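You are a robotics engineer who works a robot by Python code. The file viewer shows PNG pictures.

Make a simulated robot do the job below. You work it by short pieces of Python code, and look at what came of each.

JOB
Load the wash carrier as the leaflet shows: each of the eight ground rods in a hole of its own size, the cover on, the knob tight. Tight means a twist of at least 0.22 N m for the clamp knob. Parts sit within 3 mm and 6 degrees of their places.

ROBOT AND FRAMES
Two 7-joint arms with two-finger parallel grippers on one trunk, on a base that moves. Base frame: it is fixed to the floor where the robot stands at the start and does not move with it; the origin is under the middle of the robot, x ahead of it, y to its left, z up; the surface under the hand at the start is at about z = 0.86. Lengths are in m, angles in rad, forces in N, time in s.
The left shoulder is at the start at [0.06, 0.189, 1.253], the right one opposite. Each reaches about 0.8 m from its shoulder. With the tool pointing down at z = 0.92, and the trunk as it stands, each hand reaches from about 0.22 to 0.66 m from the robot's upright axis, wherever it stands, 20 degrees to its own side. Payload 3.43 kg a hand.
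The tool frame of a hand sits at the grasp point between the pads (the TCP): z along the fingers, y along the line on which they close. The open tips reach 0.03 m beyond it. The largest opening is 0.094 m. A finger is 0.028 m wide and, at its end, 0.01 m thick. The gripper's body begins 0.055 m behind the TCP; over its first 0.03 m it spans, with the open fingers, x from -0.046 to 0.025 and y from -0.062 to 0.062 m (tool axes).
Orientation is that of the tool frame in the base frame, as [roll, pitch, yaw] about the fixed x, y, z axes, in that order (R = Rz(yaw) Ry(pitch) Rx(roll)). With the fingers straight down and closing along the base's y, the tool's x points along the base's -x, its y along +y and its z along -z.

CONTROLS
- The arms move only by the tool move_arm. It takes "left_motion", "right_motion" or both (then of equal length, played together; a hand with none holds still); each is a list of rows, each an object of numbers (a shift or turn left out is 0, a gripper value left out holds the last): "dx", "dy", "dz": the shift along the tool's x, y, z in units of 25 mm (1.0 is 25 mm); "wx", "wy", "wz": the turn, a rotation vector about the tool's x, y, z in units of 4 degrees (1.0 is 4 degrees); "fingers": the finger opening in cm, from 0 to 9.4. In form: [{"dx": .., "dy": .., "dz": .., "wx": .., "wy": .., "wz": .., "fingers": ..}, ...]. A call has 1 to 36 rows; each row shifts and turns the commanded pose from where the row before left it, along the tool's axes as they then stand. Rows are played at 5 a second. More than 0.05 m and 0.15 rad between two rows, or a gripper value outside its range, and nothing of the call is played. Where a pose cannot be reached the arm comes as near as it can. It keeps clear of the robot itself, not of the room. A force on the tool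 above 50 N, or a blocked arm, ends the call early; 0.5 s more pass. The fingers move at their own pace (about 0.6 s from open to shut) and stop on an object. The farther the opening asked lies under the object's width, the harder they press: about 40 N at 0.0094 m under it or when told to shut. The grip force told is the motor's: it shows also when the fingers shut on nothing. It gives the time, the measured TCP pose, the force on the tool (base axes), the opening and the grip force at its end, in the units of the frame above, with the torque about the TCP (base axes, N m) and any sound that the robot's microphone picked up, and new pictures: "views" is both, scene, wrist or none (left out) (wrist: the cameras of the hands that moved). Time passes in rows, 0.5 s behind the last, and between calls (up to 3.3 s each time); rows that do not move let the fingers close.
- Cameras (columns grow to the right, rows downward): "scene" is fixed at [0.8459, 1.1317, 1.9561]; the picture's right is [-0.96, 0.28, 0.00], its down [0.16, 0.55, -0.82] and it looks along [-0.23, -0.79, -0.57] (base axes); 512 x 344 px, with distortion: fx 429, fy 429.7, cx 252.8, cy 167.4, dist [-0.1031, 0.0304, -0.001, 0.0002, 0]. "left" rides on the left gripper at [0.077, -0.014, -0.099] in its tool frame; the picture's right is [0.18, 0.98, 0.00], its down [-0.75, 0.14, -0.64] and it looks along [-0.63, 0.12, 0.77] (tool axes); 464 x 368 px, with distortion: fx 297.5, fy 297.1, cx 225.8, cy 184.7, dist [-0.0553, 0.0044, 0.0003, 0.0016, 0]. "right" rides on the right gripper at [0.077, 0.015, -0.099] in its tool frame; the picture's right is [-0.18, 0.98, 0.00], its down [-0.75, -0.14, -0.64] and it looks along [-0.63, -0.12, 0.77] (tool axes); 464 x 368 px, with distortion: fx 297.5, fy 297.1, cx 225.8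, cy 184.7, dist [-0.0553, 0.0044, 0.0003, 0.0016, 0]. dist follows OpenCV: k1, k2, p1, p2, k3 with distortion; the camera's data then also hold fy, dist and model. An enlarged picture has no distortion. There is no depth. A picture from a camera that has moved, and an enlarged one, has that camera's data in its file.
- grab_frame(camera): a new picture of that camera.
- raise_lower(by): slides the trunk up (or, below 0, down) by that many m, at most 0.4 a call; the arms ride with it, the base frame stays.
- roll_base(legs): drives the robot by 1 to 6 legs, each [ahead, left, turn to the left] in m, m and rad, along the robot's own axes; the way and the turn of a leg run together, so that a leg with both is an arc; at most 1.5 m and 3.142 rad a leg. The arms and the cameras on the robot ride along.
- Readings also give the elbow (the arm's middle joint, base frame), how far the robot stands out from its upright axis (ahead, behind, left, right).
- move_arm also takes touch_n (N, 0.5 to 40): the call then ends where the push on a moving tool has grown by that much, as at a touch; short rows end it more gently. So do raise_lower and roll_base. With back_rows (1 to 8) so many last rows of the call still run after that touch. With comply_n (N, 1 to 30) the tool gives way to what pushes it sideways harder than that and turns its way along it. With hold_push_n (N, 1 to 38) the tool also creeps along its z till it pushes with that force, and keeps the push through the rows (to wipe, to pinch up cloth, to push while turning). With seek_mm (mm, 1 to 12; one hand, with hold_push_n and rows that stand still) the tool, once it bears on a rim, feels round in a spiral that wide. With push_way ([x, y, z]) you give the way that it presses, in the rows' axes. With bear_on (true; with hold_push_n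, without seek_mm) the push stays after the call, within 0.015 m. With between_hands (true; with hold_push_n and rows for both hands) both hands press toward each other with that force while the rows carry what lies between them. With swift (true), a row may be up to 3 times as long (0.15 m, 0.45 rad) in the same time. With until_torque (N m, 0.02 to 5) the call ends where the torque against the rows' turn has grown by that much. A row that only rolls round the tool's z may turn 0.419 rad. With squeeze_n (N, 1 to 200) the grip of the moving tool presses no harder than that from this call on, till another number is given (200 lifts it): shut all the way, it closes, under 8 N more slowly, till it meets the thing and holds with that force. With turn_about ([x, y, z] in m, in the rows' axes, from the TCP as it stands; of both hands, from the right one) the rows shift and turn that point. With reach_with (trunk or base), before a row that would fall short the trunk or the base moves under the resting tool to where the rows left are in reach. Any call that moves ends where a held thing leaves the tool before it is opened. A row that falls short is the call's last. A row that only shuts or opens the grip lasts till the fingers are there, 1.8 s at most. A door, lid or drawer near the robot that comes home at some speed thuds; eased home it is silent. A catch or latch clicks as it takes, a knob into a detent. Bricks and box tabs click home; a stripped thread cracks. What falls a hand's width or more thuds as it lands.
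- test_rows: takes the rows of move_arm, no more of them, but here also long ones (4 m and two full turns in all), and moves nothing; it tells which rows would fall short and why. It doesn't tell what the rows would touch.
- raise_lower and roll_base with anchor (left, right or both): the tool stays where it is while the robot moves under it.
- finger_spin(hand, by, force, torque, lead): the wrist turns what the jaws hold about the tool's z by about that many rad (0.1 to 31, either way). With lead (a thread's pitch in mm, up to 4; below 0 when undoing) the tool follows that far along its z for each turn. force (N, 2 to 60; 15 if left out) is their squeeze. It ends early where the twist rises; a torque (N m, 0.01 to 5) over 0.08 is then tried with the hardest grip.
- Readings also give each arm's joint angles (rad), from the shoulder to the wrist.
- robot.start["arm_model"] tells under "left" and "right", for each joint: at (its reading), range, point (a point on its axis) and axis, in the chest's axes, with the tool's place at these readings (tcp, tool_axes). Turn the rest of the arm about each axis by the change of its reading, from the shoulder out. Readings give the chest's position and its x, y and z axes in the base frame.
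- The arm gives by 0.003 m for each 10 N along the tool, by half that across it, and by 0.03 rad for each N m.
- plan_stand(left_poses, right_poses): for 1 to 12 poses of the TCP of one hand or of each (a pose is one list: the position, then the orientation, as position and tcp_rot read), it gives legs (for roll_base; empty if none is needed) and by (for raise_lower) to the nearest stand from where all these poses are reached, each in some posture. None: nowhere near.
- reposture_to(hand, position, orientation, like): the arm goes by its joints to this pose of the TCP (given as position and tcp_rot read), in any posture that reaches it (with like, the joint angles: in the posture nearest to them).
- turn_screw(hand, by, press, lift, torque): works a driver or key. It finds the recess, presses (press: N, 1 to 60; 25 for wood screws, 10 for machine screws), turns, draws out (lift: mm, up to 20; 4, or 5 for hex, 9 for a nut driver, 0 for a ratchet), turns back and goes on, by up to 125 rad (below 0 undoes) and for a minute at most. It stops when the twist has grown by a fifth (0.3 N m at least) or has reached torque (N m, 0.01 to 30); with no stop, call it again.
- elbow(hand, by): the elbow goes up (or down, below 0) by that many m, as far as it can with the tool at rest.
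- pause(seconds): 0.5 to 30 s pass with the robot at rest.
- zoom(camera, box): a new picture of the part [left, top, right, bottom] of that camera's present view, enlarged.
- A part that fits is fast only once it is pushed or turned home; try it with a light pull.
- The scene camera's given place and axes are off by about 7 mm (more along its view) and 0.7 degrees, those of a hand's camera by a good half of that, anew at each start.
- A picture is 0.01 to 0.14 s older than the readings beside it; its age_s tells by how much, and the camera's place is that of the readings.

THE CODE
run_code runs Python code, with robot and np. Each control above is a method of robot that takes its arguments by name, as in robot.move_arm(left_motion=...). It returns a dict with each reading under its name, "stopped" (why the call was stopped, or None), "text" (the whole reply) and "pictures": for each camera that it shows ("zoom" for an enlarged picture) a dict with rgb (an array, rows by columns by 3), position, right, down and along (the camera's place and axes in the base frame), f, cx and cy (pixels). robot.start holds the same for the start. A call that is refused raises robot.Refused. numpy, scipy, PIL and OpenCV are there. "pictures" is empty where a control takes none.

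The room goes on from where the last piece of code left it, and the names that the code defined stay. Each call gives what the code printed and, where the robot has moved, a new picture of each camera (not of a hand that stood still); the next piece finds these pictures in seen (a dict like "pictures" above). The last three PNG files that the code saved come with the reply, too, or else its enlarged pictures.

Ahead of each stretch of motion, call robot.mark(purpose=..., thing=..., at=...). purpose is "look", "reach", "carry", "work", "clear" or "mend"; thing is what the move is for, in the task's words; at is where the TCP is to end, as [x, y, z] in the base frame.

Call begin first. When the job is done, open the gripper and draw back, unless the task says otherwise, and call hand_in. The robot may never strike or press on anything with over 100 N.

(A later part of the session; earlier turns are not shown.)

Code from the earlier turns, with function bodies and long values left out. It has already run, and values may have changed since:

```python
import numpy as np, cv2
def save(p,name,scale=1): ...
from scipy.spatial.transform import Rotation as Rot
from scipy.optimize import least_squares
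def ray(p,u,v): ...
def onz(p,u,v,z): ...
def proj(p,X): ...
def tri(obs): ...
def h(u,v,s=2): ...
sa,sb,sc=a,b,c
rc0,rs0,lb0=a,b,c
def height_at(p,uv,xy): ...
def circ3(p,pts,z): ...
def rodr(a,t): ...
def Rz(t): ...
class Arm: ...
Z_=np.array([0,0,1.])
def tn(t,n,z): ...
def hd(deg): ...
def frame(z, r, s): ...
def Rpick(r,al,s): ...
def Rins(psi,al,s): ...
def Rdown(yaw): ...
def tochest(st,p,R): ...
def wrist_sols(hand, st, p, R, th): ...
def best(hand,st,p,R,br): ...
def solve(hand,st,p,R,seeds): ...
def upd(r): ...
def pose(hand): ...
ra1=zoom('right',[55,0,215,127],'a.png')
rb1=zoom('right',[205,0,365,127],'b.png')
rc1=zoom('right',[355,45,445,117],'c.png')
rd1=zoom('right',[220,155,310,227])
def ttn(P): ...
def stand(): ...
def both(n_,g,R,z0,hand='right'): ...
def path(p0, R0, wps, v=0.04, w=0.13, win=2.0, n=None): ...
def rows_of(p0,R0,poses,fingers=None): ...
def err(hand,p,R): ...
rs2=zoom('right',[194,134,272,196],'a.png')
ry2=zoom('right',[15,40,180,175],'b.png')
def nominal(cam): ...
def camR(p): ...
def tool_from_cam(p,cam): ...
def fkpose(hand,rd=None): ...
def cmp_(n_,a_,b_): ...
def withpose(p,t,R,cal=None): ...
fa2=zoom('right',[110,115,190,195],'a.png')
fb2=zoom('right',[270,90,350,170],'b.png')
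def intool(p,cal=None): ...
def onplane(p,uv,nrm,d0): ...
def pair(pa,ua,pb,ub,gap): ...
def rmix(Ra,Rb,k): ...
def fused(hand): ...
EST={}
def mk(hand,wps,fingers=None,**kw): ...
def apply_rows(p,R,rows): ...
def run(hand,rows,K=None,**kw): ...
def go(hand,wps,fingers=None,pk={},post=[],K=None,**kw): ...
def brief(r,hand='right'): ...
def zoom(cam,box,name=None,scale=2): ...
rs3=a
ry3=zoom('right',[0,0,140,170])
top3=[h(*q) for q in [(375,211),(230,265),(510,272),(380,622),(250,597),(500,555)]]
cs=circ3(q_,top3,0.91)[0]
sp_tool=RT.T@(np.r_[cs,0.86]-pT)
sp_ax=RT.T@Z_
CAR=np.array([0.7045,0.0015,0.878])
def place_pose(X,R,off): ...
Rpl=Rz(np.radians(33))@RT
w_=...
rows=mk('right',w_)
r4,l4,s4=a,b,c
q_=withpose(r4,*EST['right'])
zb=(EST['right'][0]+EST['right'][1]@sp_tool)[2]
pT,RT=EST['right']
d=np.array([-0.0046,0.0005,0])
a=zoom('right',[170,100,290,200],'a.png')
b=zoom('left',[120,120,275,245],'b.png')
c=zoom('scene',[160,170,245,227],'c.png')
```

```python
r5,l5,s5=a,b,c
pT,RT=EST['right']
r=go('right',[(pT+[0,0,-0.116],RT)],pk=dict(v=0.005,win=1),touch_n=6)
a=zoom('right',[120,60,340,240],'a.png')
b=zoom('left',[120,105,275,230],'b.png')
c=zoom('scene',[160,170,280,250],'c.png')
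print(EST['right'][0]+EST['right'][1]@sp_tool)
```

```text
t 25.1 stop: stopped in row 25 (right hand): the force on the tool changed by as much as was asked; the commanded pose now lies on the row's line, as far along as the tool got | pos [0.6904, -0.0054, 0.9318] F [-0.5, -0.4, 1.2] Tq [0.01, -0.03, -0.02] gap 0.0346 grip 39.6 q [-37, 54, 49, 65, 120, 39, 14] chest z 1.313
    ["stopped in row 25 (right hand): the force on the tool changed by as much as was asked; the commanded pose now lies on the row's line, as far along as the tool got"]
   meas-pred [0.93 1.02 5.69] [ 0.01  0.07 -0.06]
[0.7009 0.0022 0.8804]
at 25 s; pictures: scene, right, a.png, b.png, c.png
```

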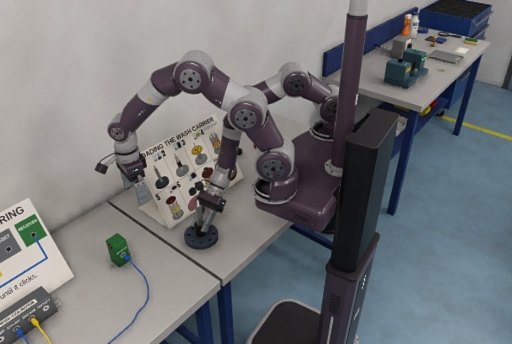

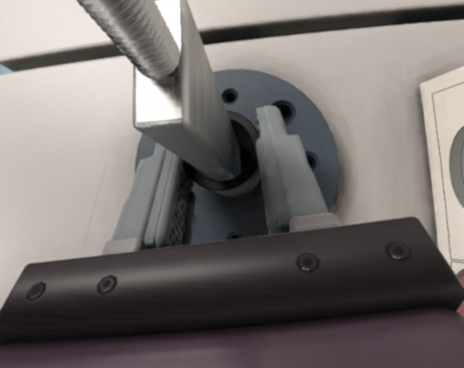

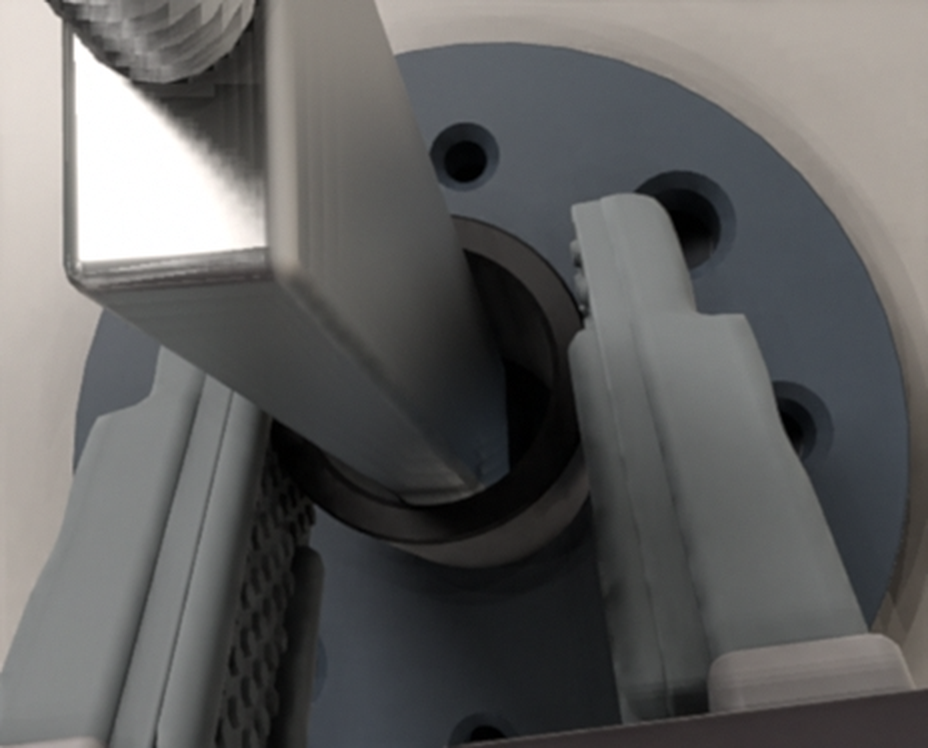

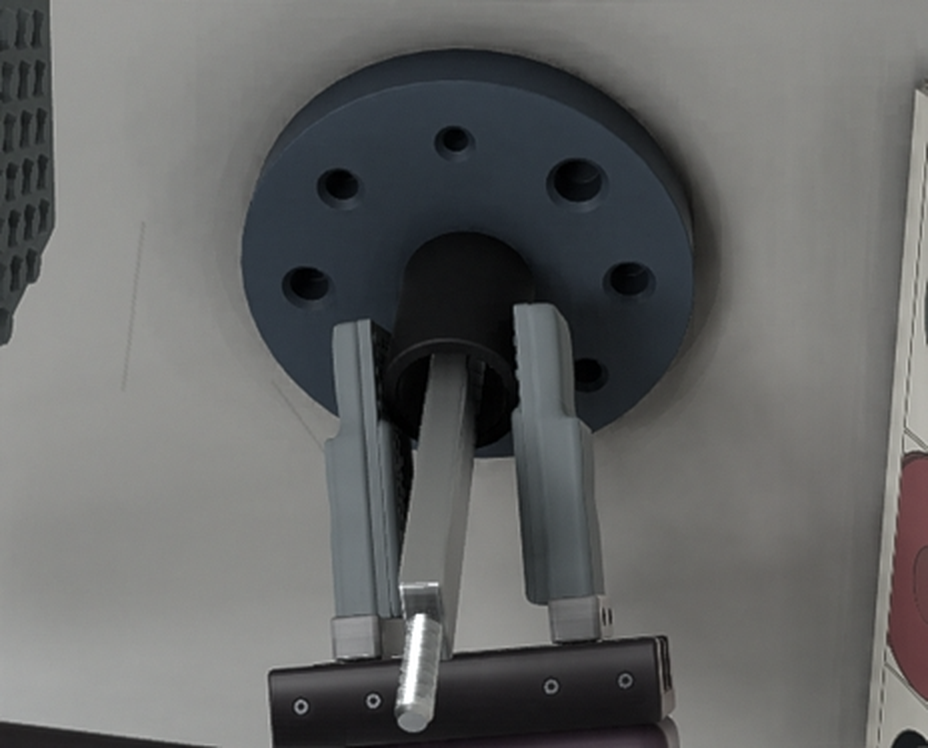

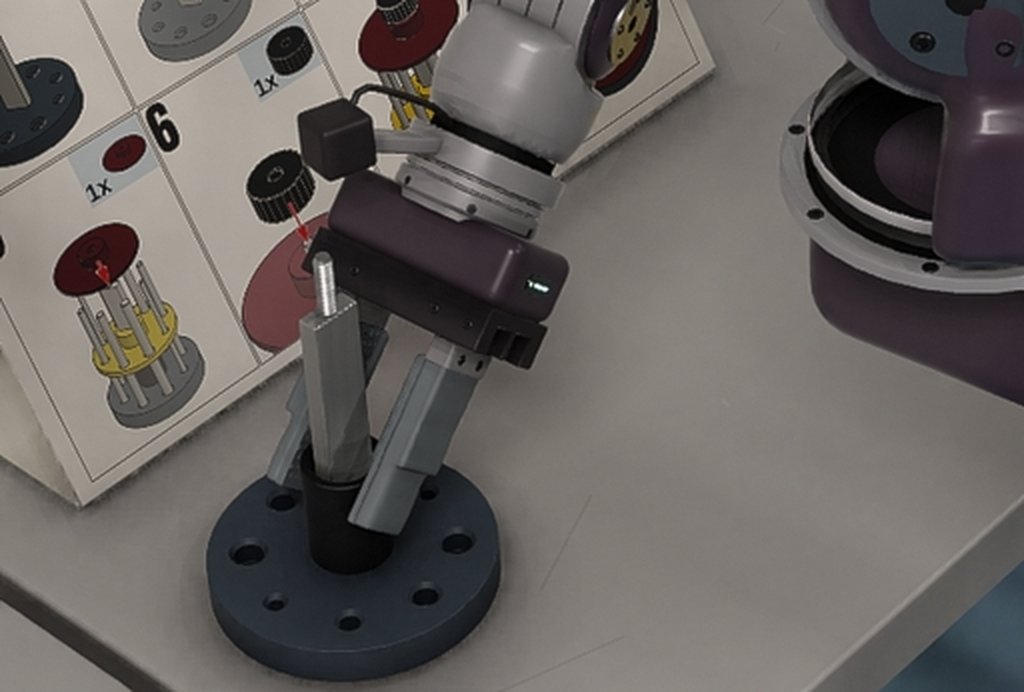

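```python
r6,l6,s6=a,b,c
pT,RT=EST['right']
PL=np.array([0.3703,-0.1640,0.8723]); Rpp=Rins(104,28,-1); hub_tool=np.array([-0.006,0,0.03])
robot.mark(purpose='clear',thing='spacer sleeve',at=[float(x) for x in pT-0.075*RT[:,2]])
w_=[(pT-0.075*RT[:,2],RT,0.6),(np.array([0.50,-0.11,1.0]),Rins(70,36,-1)),place_pose(PL+[0,0,0.055],Rpp,hub_tool)]
rows=[{'fingers':5.2}]+mk('right',w_,5.2)
print(len(rows),robot.test_rows(right_motion=rows)['text'])
r=run('right',rows[:6],K=0.2)
robot.mark(purpose='reach',thing='yellow guide plate',at=[float(x) for x in place_pose(PL,Rpp,hub_tool)[0]])
r=run('right',rows[6:])
a=zoom('right',[120,40,340,240],'a.png')
```

```text
16 every row is in reach
t 27.0 stop: None | pos [0.628, -0.0494, 0.9854] F [0.5, 0.3, -0.2] Tq [-0.03, 0.01, 0.0] gap 0.0515 grip 0.0 q [-27, 38, 54, 81, 108, 41, 9] chest z 1.3122
   meas-pred [ 1.24 -0.6  -0.22] [ 0.1  -0.35  0.33]
t 29.3 stop: None | pos [0.3712, -0.1741, 0.9558] F [0.2, 0.0, -0.2] Tq [-0.01, -0.01, 0.0] gap 0.0515 grip 0.1 q [6, 42, 45, 94, 21, 28, 0] chest z 1.3123
   meas-pred [-1.63 -0.38 -0.51] [0.18 0.05 0.06]
at 29 s; pictures: scene, right, a.png
```

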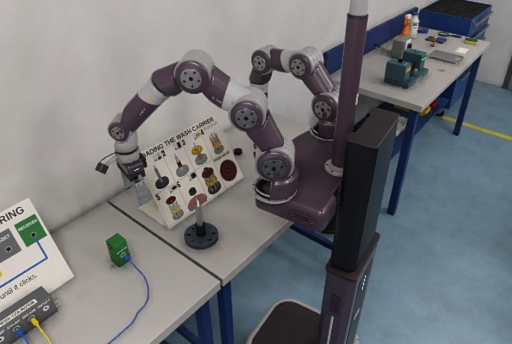

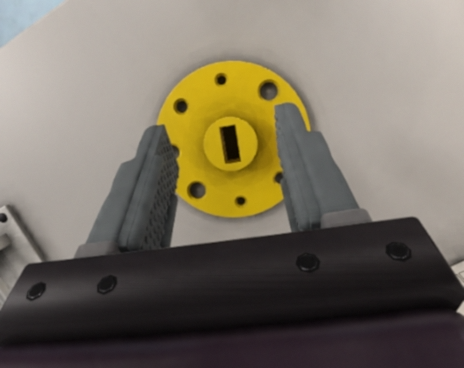

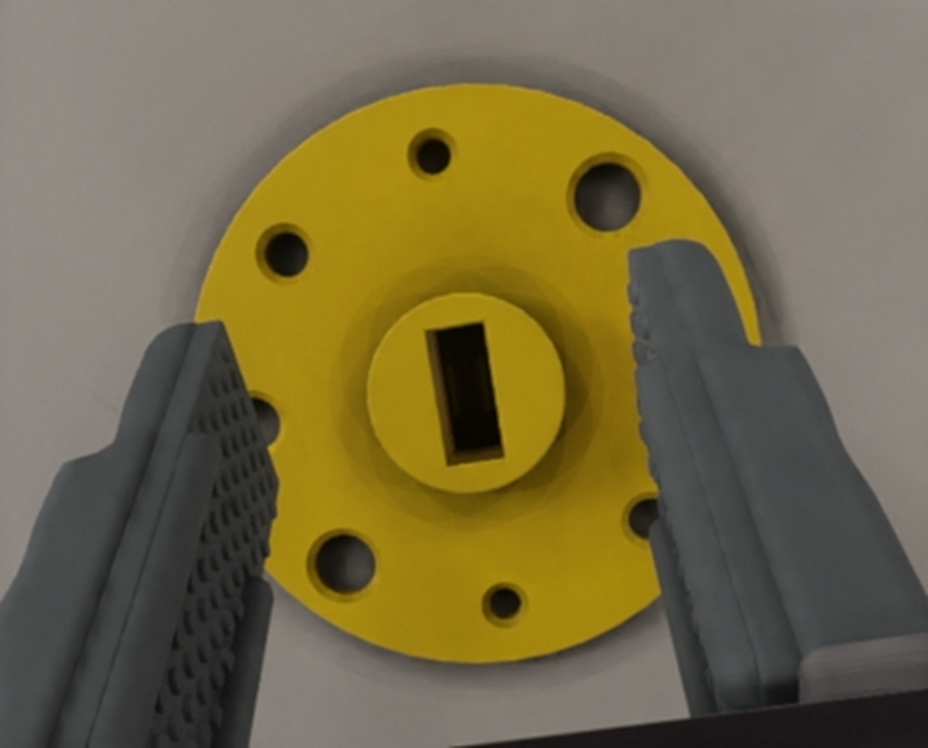

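```python
ry7=a; save(ry3,'b.png',2)
q7=withpose(ry7,*ry7['tool']); q2=withpose(ry2,*ry2['tool'])
# holes by angle: 104(6),149(8),194(10),239(12),284(6),329(8),14(10),59(12)
o7={104:(431,152),149:(284,251),239:(341,564),284:(504,604),59:(608,192)}
o2={14:(387,140),329:(574,147),284:(690,293),239:(666,499),194:(510,628),149:(321,613),104:(211,464),59:(239,270)}
for k in o7: print(k,tri([(q7,*h(*o7[k])),(q2,*h(*o2[k]))]))
for z in (0.864,0.866,0.868):
    c_=circ3(q7,[h(*v) for v in o7.values()],z); print(z,c_,[round(np.degrees(np.arctan2(*(onz(q7,*h(*v),z)[:2]-c_[0])[::-1])),1) for v in o7.values()])
print(circ3(q7,[h(*v) for v in [(367,390),(465,293),(565,392),(467,492)]],0.882))
print(tri([(q7,*h(465.5,393)),(q2,*h(390,346))]))
```

```text
104 (array([ 0.357 , -0.1233,  0.8707]), [array([0.77, 0.66]), array([-0.69,  0.86])])
149 (array([ 0.3305, -0.1429,  0.8702]), [array([0.81, 0.66]), array([-0.76,  0.91])])
239 (array([ 0.3449, -0.2026,  0.8696]), [array([0.84, 0.66]), array([-0.68,  1.14])])
284 (array([ 0.3783, -0.2074,  0.87  ]), [array([1.09, 0.9 ]), array([-0.76,  1.58])])
59 (array([ 0.3899, -0.128 ,  0.8705]), [array([1.09, 0.91]), array([-0.81,  1.3 ])])
0.864 (array([ 0.3669, -0.1655]), np.float64(0.044665503639566013), np.float64(0.00012798725478310735)) [np.float64(104.3), np.float64(148.9), np.float64(-121.3), np.float64(-76.0), np.float64(59.3)]
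0.866 (array([ 0.3671, -0.1654]), np.float64(0.04425087606525102), np.float64(0.00012679915567437305)) [np.float64(104.3), np.float64(148.9), np.float64(-121.3), np.float64(-76.0), np.float64(59.3)]
0.868 (array([ 0.3672, -0.1652]), np.float64(0.04383624849093353), np.float64(0.00012561105656858085)) [np.float64(104.3), np.float64(148.9), np.float64(-121.3), np.float64(-76.0), np.float64(59.3)]
(array([ 0.3674, -0.1655]), np.float64(0.01787407258621232), np.float64(3.6951356379232025e-05))
(array([ 0.368 , -0.1652,  0.885 ]), [array([0.87, 0.7 ]), array([-0.66,  1.09])])
at 29 s; pictures: b.png
```

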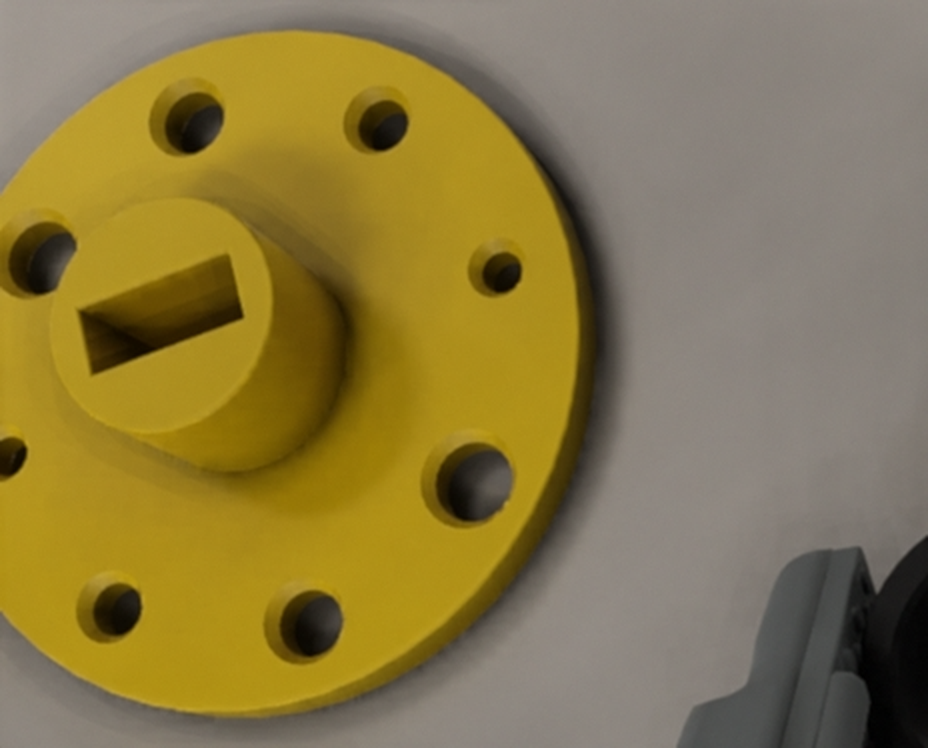

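```python
ry3['tool']=rs3['tool']
OBS=[]  # (view, picture, kind, key, uv)
def ob(view,p,key,uv): OBS.append((view,p,key,h(*uv)))
for k,v in o7.items(): ob(7,ry7,('ph',k),v)
for k,v in o2.items(): ob(2,ry2,('ph',k),v)
for k,v in {14:(187,116),329:(376,119),284:(496,267),239:(468,478),194:(304,620),149:(109,607)}.items(): ob(3,ry3,('ph',k),v)
for i,(u2,u3,u7) in enumerate([((310,340),(78,310),(484,321)),((455,290),(230,253),(504,458)),((469,350),(244,318),(447,466)),((325,403),(91,376),(425,331))]):
    ob(2,ry2,('pt','slot%d'%i),u2);ob(3,ry3,('pt','slot%d'%i),u3);ob(7,ry7,('pt','slot%d'%i),u7)
for q in [(386,530),(490,623),(728,410),(620,314),(440,405),(640,570)]: ob(1,rc1,('circ','sp'),q)
for q in [(135,370),(460,50),(774,355),(450,688),(230,598),(235,143),(685,140)]: ob(2,rs2,('circ','sp'),q)
for q in [(764,630),(830,698),(810,530),(900,482)]: ob(0,rs0,('circ','sp'),q)
ob(0,rc0,('pt','cover'),(402,452)); ob(1,rd1,('pt','cover'),(481,472))
for n_,u0,u1 in [('screw',(514,188),(731,504)),('corner',(485,259),(760,534)),('rail1',(646,116),(746,480)),('rail2',(718,62),(751,434))]:
    ob(0,rs0,('pt',n_),u0); ob(1,rb1,('pt',n_),u1)
for k,v in [(0,(556,395)),(1,(362,486)),(2,(287,688))]: ob(4,r4,('ch',k),v)
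ob(6,r6,('ch',0),(464,156)); ob(4,r4,('stud',),(457,552)); ob(5,r5,('stud',),(407,379))
FING=[(fa2,-0.0325,(476,110)),(fb2,0.0325,(266,125)),(rb1,0.047,(656,579)),(ry7,-0.02575,(221,321)),(ry7,0.02575,(630,250)),(rs3,-0.01735,(163,268)),(rs3,0.01735,(551,201))]
VP={0:rc0['tool'],1:ra1['tool'],2:rs2['tool'],3:rs3['tool'],4:r4['tool'],5:r5['tool'],6:r6['tool'],7:ry7['tool']}
for k,p_ in((0,rc0),(1,ra1)):
    b_=tool_from_cam(p_,'right'); VP[k]=((VP[k][0]+b_[0])/2,rmix(VP[k][1],b_[1],0.5))
def BA(verbose=True):
    names={};x0=[]
    def add(n,v): names[n]=slice(len(x0),len(x0)+len(v)); x0.extend(v)
    add('he',[0]*6); add('plate',[0.368,-0.165,0.867,0.0]); add('Rh',[0.044]); add('car',[0.7,0.002,0.879,32.0]); add('studh',[0.159]); add('sp',[0.302,-0.293,0.91,0.0178]); add('tip',[0.014,0.03,0.0007])
    for v in VP: add(('v',v),[0]*6)
    for key in {o[2] for o in OBS if o[2][0]=='pt'}:
        add(key,list(tri([(withpose(p,*VP[v]),*uv) for v,p,k,uv in OBS if k==key])[0]))
    c0,C0=nominal('right')
    def unpack(x):
        g={n:x[s] for n,s in names.items()}; g['cal']=(c0+g['he'][:3],Rot.from_rotvec(g['he'][3:]).as_matrix()@C0); return g
    def res(x):
        g=unpack(x); out=list(g['he'][:3]/0.0025)+list(g['he'][3:]/0.0045); poses={}
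        for v in VP:
            d=g[('v',v)]; out+=list(d[:3]/0.0008)+list(d[3:]/0.0013); poses[v]=(VP[v][0]+d[:3],Rot.from_rotvec(d[3:]).as_matrix()@VP[v][1])
        cache={}
        for v,p,key,uv in OBS:
            if (v,id(p)) not in cache: cache[(v,id(p))]=withpose(p,*poses[v],g['cal'])
            q=cache[(v,id(p))]
            if key[0]=='circ':
                P=onz(q,*uv,g['sp'][2]); out.append((np.linalg.norm(P[:2]-g['sp'][:2])-g['sp'][3])/0.0002); continue
            if key[0]=='ph': X=g['plate'][:3]+g['Rh'][0]*hd(key[1]+g['plate'][3])
            elif key[0]=='ch': X=g['car'][:3]+g['Rh'][0]*hd(45*key[1]+g['car'][3])
            elif key[0]=='stud': X=g['car'][:3]+g['studh'][0]*Z_
            else: X=g[key]
            out+=list((proj(q,X)[0]-uv)/0.8)
        for p,y,uv in FING:
            t=g['tip']; out+=list((proj(intool(p,g['cal']),[t[0],y+np.sign(y)*t[2],t[1]])[0]-h(*uv))/1.5)
        out+=[(g['tip'][0]-0.0135)/0.0007,(g['tip'][1]-0.030)/0.0007,(g['studh'][0]-0.159)/0.0015,(g['Rh'][0]-0.044)/0.0004]
        return np.array(out)
    s=least_squares(res,np.array(x0,float),x_scale=1e-3,loss='soft_l1',f_scale=2)
    g=unpack(s.x); cov=np.linalg.inv(s.jac.T@s.jac); sd=np.sqrt(np.diag(cov))
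    if verbose:
        print('cost',s.cost,len(s.fun))
        for n in names:
            if n[0]!='v': print(n,g[n].round(4),'+-',(sd[names[n]]*1e3).round(2))
            else: print(n,(g[n]*1e3).round(1))
    return g
G=BA()
```

```text
cost 29.69492033145607 183
he [-0.0005 -0.0001 -0.0013 -0.0075  0.0021 -0.0046] +- [0.71 0.32 1.05 2.09 1.73 1.77]
plate [ 0.3688 -0.1655  0.866   0.1108] +- [  0.61   0.65   1.42 159.34]
Rh [0.0441] +- [0.19]
car [ 0.6998  0.0004  0.8805 32.2724] +- [  0.69   0.78   2.49 335.63]
studh [0.1587] +- [1.33]
sp [ 0.3017 -0.2932  0.9103  0.0178] +- [0.66 0.56 1.74 0.11]
tip [0.0133 0.0301 0.0012] +- [0.49 0.63 0.27]
('v', 0) [ 0.2  0.  -0.1 -0.   0.1 -0.4]
('v', 1) [ 0.2  0.1  0.5  0.1 -0.3  0.3]
('v', 2) [-0.2  0.2 -0.4  0.1  0.3  0.2]
('v', 3) [ 0.  -0.5  0.7  0.3 -0.2 -0.4]
('v', 4) [-0.1  0.2  0.1 -0.2 -0.8  0. ]
('v', 5) [ 0.2  0.2  0.1  0.  -0.   0. ]
('v', 6) [-0.1 -0.4 -0.2 -0.1  0.  -0. ]
('v', 7) [-0.2  0.1 -0.6 -0.1 -0.2  0.1]
('pt', 'slot0') [ 0.3709 -0.1523  0.8819] +- [0.65 0.73 1.42]
('pt', 'screw') [ 0.2467 -0.3385  0.8667] +- [0.65 0.58 2.01]
('pt', 'slot2') [ 0.3667 -0.179   0.8818] +- [0.62 0.64 1.41]
('pt', 'slot1') [ 0.3769 -0.1765  0.8816] +- [0.64 0.65 1.41]
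('pt', 'slot3') [ 0.3605 -0.1549  0.882 ] +- [0.63 0.72 1.42]
('pt', 'corner') [ 0.2569 -0.3405  0.8658] +- [0.68 0.58 2.02]
('pt', 'rail1') [ 0.2355 -0.331   0.8851] +- [0.62 0.59 1.9 ]
('pt', 'rail2') [ 0.23   -0.3235  0.886 ] +- [0.59 0.58 1.89]
('pt', 'cover') [ 0.2793 -0.5271  0.8796] +- [1.08 1.04 2.37]
at 29 s; pictures: none, as the robot has not moved
```

```python
CAL=G['cal']
PL=np.array([0.3688,-0.1655,0.8722])
robot.mark(purpose='reach',thing='yellow guide plate',at=[float(x) for x in place_pose(PL,Rpp,hub_tool)[0]])
r=go('right',[place_pose(PL,Rpp,hub_tool)],fingers=4.6,pk=dict(v=0.014),post=[{'fingers':0}])
a=zoom('right',[90,10,370,240],'a.png')
```

```text
t 31.3 stop: None | pos [0.3725, -0.1766, 0.9012] F [-0.4, -0.9, 1.7] Tq [0.07, -0.09, -0.02] gap 0.0346 grip 40.3 q [6, 53, 45, 85, 23, 26, -2] chest z 1.3123
   meas-pred [ 1.93 -1.98 -0.6 ] [-0.11 -0.04  0.16]
at 31 s; pictures: scene, right, a.png
```

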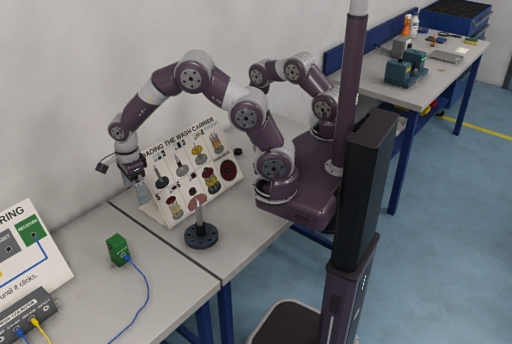

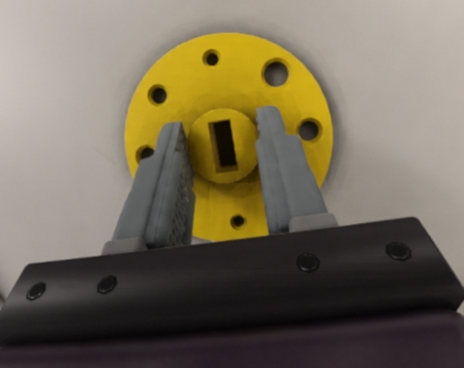

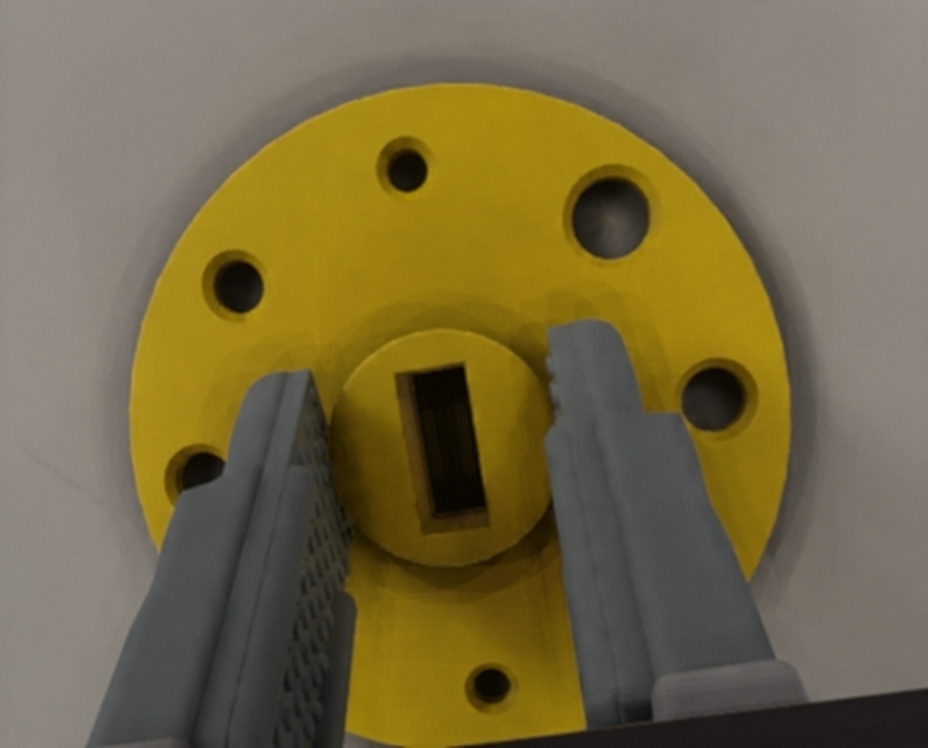

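```python
ry8=a
def pnp(p,X,uv,R0,t0):
    X=np.array(X);uv=np.array(uv)
    def res(x): return (proj(p,X@(Rot.from_rotvec(x[3:]).as_matrix()@R0).T+t0+x[:3])-uv).ravel()
    s=least_squares(res,np.zeros(6),x_scale=1e-3)
    return t0+s.x[:3],Rot.from_rotvec(s.x[3:]).as_matrix()@R0,np.abs(s.fun).max()
def platept(k): return 0.0441*hd(45*k)
SL=[np.array([sx*0.01255,sy*0.00505,0.0159]) for sx,sy in((1,-1),(-1,-1),(-1,1),(1,1))]
pT,RT=EST['right']
X=[platept(k) for k in (0,1,4,6,7)]+SL
uv=[h(*v) for v in [(404,166),(234,285),(490,687),(716,398),(611,212),(465,361),(490,527),(421,535),(394,374)]]
t_,R_,e=pnp(withpose(ry8,pT,RT,CAL),X,uv,Rz(np.radians(104)),np.array([0.3688,-0.1655,0.866])); print(t_,Rot.from_matrix(R_).as_euler('xyz',degrees=True),e)
R_=Rz(np.radians(Rot.from_matrix(R_).as_euler('xyz',degrees=True)[2]))
pl_t=RT.T@(t_-pT); pl_R=RT.T@R_; print(pl_t)
CAR=np.array([0.6999,0.0008,0.8805]); CANG=32.1
Rq=Rz(np.radians(CANG))@pl_R.T
w_=[(pT+[0.005,0.002,0.06],RT,0.6),(np.array([0.55,-0.10,1.085]),rmix(RT,Rq,0.55)),place_pose([CAR[0]-0.025,CAR[1]-0.015,1.064],Rq,pl_t),place_pose([CAR[0],CAR[1],1.051],Rq,pl_t)+(0.4,)]
rows=mk('right',w_); print(len(rows),robot.test_rows(right_motion=rows)['text'])
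for p_,R__ in path(pT,RT,w_): 
    c_=p_+R__@pl_t; print(round(np.linalg.norm(c_[:2]-CAR[:2]),3),round(c_[2]-0.006,3),end=' | ')
```

```text
[ 0.3688 -0.1642  0.8673] [  0.1782  -0.7486 104.1376] 1.6687544499032754
[-0.0064 -0.0001  0.0351]
17 every row is in reach
0.369 0.867 | 0.368 0.884 | 0.364 0.907 | 0.348 0.929 | 0.318 0.951 | 0.285 0.972 | 0.252 0.993 | 0.218 1.015 | 0.185 1.034 | 0.153 1.046 | 0.121 1.05 | 0.089 1.052 | 0.058 1.055 | 0.032 1.055 | 0.014 1.051 | 0.004 1.047 | 0.0 1.045 |
at 31 s; pictures: scene
```

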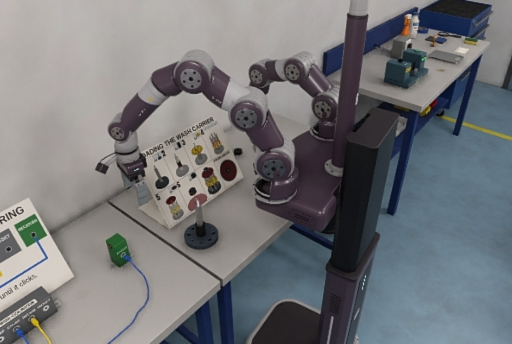

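```python
robot.mark(purpose='carry',thing='yellow guide plate',at=[float(x) for x in place_pose([CAR[0],CAR[1],0.9365],Rq,pl_t)[0]])
r=run('right',rows)
a=zoom('right',[90,10,370,240],'a.png')
b=zoom('right',[184,112,264,184],'b.png')
c=zoom('scene',[160,170,245,227],'c.png')
```

```text
t 35.2 stop: None | pos [0.6909, -0.0076, 1.0856] F [0.0, 0.0, -0.8] Tq [-0.02, -0.01, -0.02] gap 0.0346 grip 40.0 q [-44, 32, 28, 94, 80, 17, 67] chest z 1.3119
   meas-pred [-0.56 -1.37 -0.32] [-0.25  0.1   0.06]
at 35 s; pictures: scene, right, a.png, b.png, c.png
```

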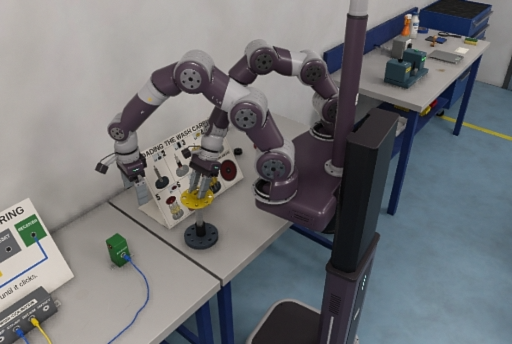

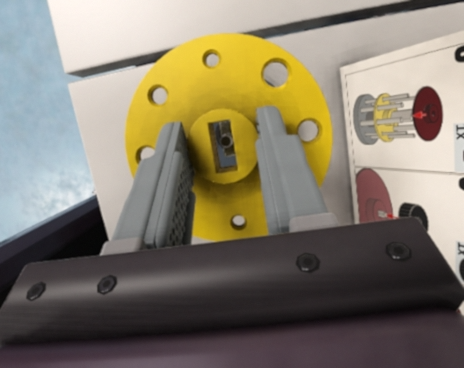

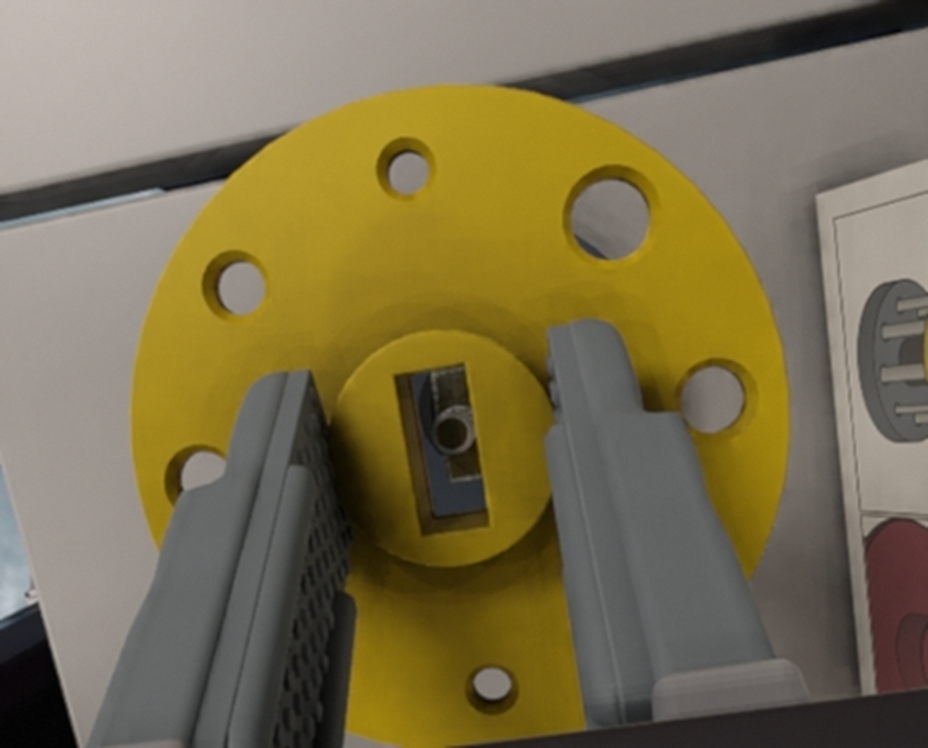

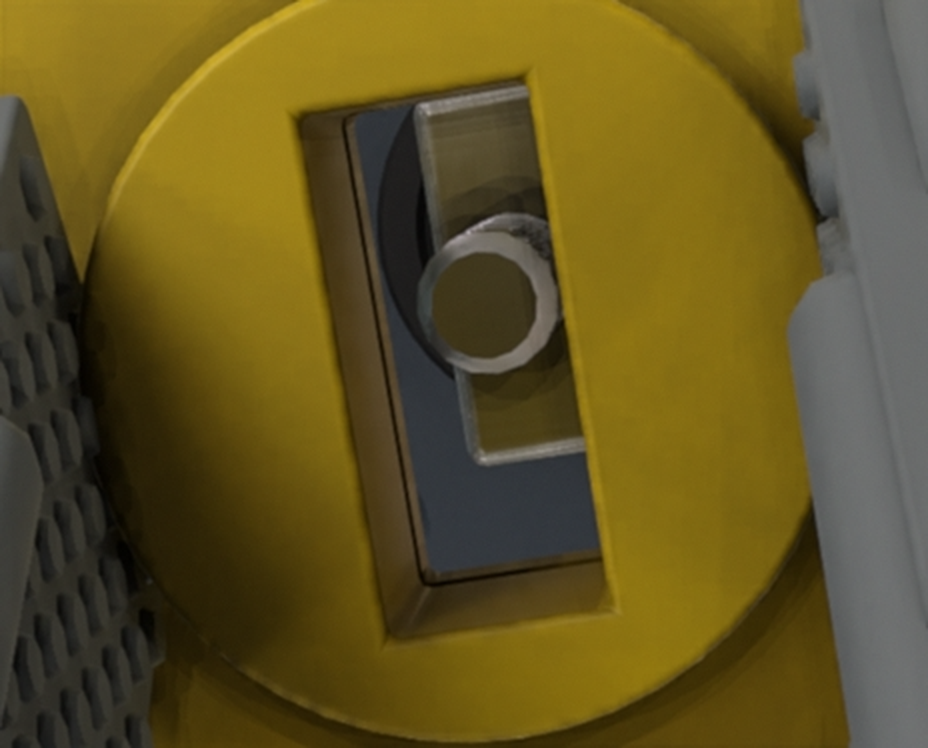

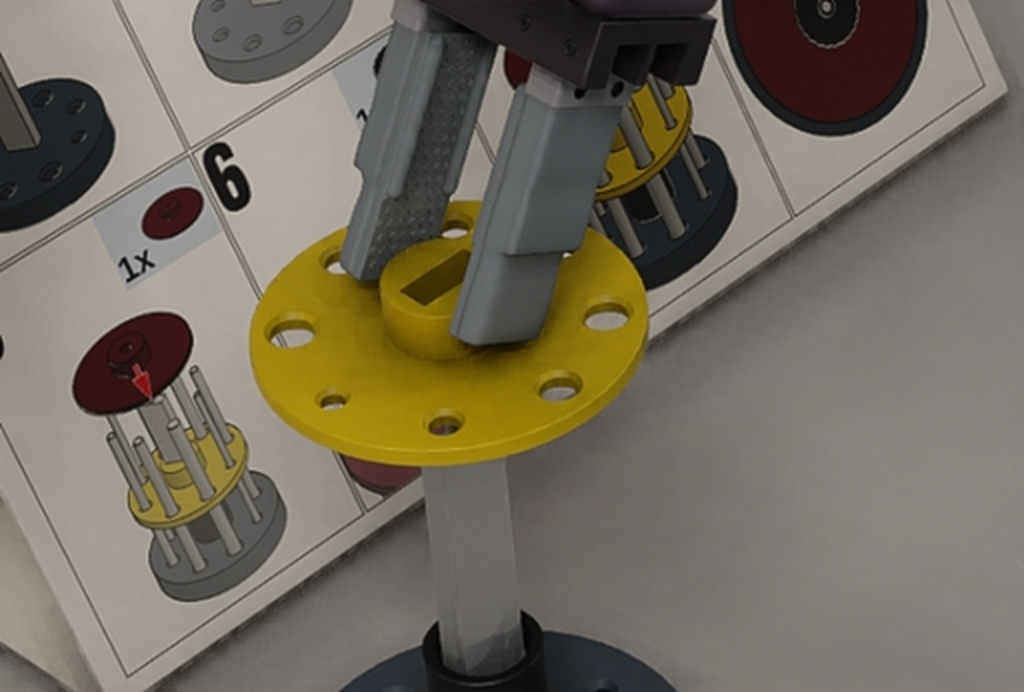

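```python
ry9,rz9,s9=a,b,c
pT,RT=EST['right']
uv=[h(*v) for v in [(405,167),(235,285),(492,689),(715,398),(611,213),(465,362),(490,528),(421,536),(394,375)]]
t_,R_,e=pnp(withpose(ry9,pT,RT,CAL),X,uv,Rz(np.radians(32)),pT+RT@pl_t); print(t_,Rot.from_matrix(R_).as_euler('xyz',degrees=True),e, pT+RT@pl_t)
q_=withpose(rz9,pT,RT,CAL)
zt=t_[2]
S=np.array([onz(q_,*h(*v),zt+0.0159) for v in [(293,113),(533,70),(616,612),(386,644)]]); print('slot top',S.mean(0),np.degrees(np.arctan2(*(S[0]+S[1]-S[2]-S[3])[[1,0]])))
S2=np.array([onz(q_,*h(*v),zt-0.005) for v in [(347,118),(425,586)]]); print('slot low',S2, S2.mean(0)+0.00505*hd(CANG-90))
print('stud',onz(q_,*h(485,304),1.0392))
B=np.array([onz(q_,*h(*v),1.010) for v in [(414,103),(475,466)]]); print('bar edge',B,np.linalg.norm(B[0]-B[1]),np.degrees(np.arctan2(*(B[0]-B[1])[[1,0]])),B.mean(0)+0.00475*hd(CANG-90))
t2,R2,e=pnp(s9,[platept(k) for k in (0,1,2,3,7)],[h(*v) for v in [(333,399),(444,421),(560,384),(607,313),(292,330)]],Rz(np.radians(32)),np.array([0.706,0,1.05])); print(t2,Rot.from_matrix(R2).as_euler('xyz',degrees=True),e)
print(circ3(s9,[h(*v) for v in [(333,399),(444,421),(560,384),(607,313),(292,330)]],zt-0.002))
```

```text
[ 0.6993 -0.0005  1.0507] [-0.0656 -0.4029 32.2018] 1.6196410192405892 [ 0.6994 -0.0003  1.0507]
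slot top [ 0.6993 -0.0007  1.0666] 31.943864420283816
slot low [[ 0.7065  0.0105  1.0457]
 [ 0.6852 -0.0027  1.0457]] [ 0.6985 -0.0004  1.0457]
stud [0.6998 0.0004 1.0392]
bar edge [[ 0.707   0.0108  1.01  ]
 [ 0.6872 -0.0018  1.01  ]] 0.02349398091091566 32.165487636783055 [0.6996 0.0005 1.01  ]
[ 0.7057 -0.0017  1.0505] [ 0.966   0.1937 32.7689] 0.4693445241559573
(array([ 0.7056, -0.0043]), np.float64(0.044136016192938186), np.float64(0.0004611307926091629))
at 35 s; pictures: none, as the robot has not moved
```

```python
d=np.array([0.0007,0.0009,0])
r=go('right',[(pT+d+[0,0,-0.006],RT),(pT+d+[0,0,-0.055],RT)],pk=dict(v=0.005,win=1),touch_n=5)
b=zoom('right',[184,112,264,184],'b.png')
c=zoom('scene',[160,180,245,237],'c.png')
```

```text
t 37.7 stop: stopped in row 10 (right hand): the force on the tool changed by as much as was asked; the commanded pose now lies on the row's line, as far along as the tool got | pos [0.6915, -0.0049, 1.0474] F [-0.2, -0.5, -0.1] Tq [-0.01, 0.03, 0.02] gap 0.0346 grip 39.8 q [-44, 34, 37, 86, 87, 16, 59] chest z 1.3118
    ["stopped in row 10 (right hand): the force on the tool changed by as much as was asked; the commanded pose now lies on the row's line, as far along as the tool got"]
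   meas-pred [ 0.58  0.02 17.62] [-0.1   0.04  0.01]
at 38 s; pictures: scene, right, b.png, c.png
```

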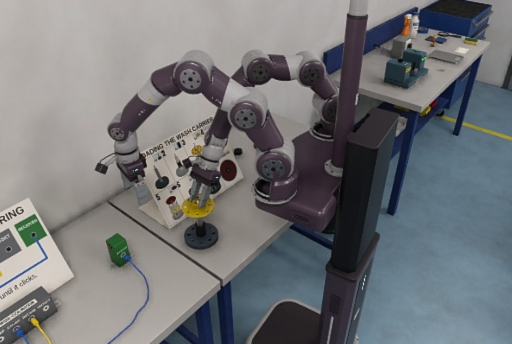

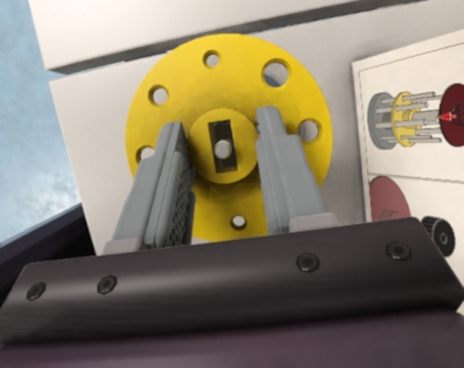

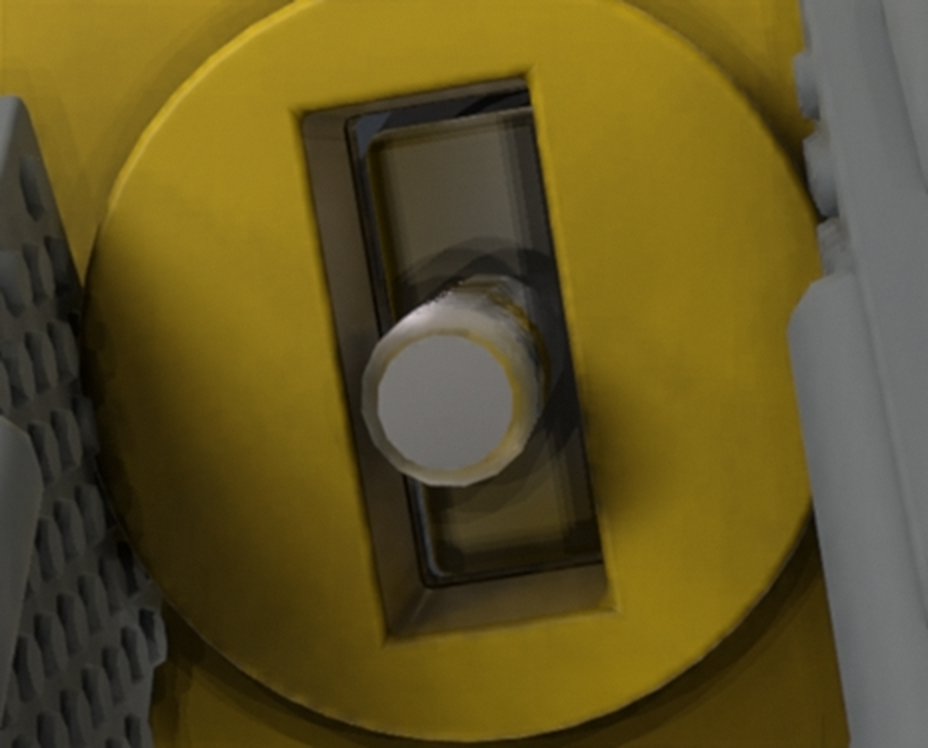

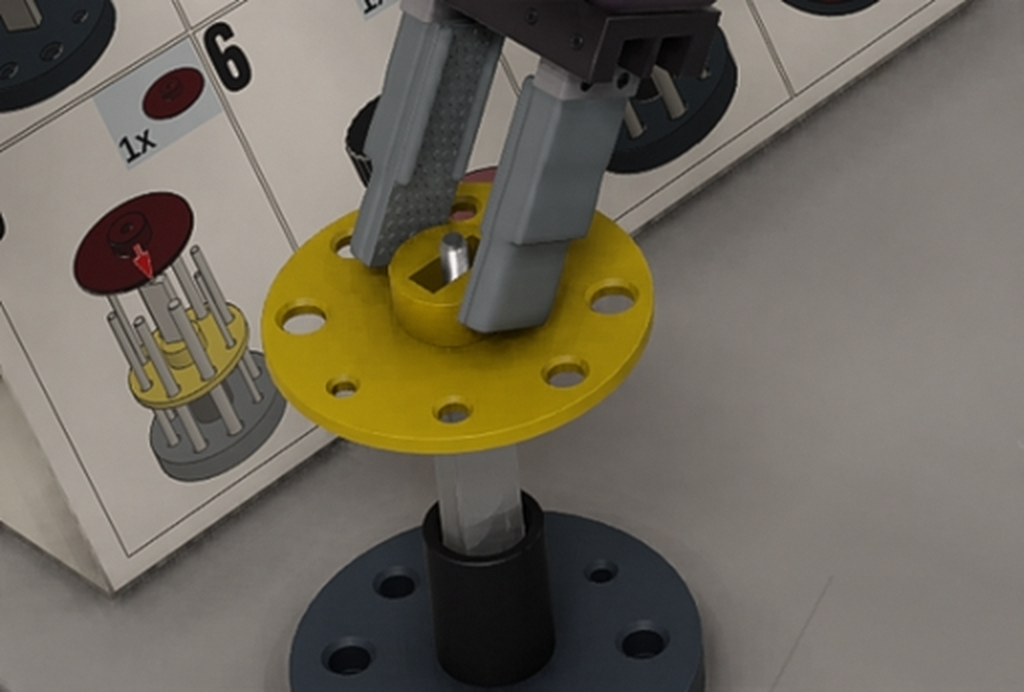

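```python
pT,RT=EST['right']; q_=withpose(b,pT,RT,CAL); zt=(pT+RT@pl_t)[2]; print(zt)
S=np.array([onz(q_,*h(*v),zt+0.0159) for v in [(294,112),(534,70),(616,610),(386,643)]]).mean(0)
S2=np.array([onz(q_,*h(*v),zt-0.005) for v in [(347,118),(425,586)]]).mean(0)+0.00505*hd(CANG-90)
Bt=onz(q_,*h(445,402),1.0392); Bc=onz(q_,*h(358,133),zt-0.004)-0.012*hd(CANG)+0.0045*hd(CANG-90)
for n_,P in(('slot top',S),('slot low',S2),('stud',Bt),('bar',Bc)): print(n_,round(P@hd(CANG),4),round(P@hd(CANG+90),4))
d=-0.0006*hd(CANG)
r=go('right',[(pT+d+[0,0,0.0003],RT,0.2),(pT+d+[0,0,-0.006],RT,0.5),(pT+d+[0,0,-0.082],RT)],pk=dict(v=0.005,win=1),touch_n=8)
b=zoom('right',[120,40,340,240],'b.png')
c=zoom('scene',[160,190,245,247],'c.png')
print(EST['right'][0]+EST['right'][1]@pl_t)
```

```text
1.0133337262967839
slot top 0.5936 -0.3721
slot low 0.5931 -0.3715
stud 0.5928 -0.3723
bar 0.5928 -0.3715
t 42.4 stop: stopped in row 20 (right hand): the force on the tool changed by as much as was asked; the commanded pose now lies on the row's line, as far along as the tool got | pos [0.6905, -0.0068, 0.9701] F [-0.9, -1.2, 0.1] Tq [-0.03, -0.05, 0.01] gap 0.0346 grip 40.2 q [-44, 42, 50, 68, 99, 17, 47] chest z 1.3118
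    ["stopped in row 20 (right hand): the force on the tool changed by as much as was asked; the commanded pose now lies on the row's line, as far along as the tool got"]
   meas-pred [-0.31 -0.49  4.66] [ 0.36 -0.16  0.11]
[ 0.7    -0.0001  0.9361]
at 42 s; pictures: scene, right, b.png, c.png
```

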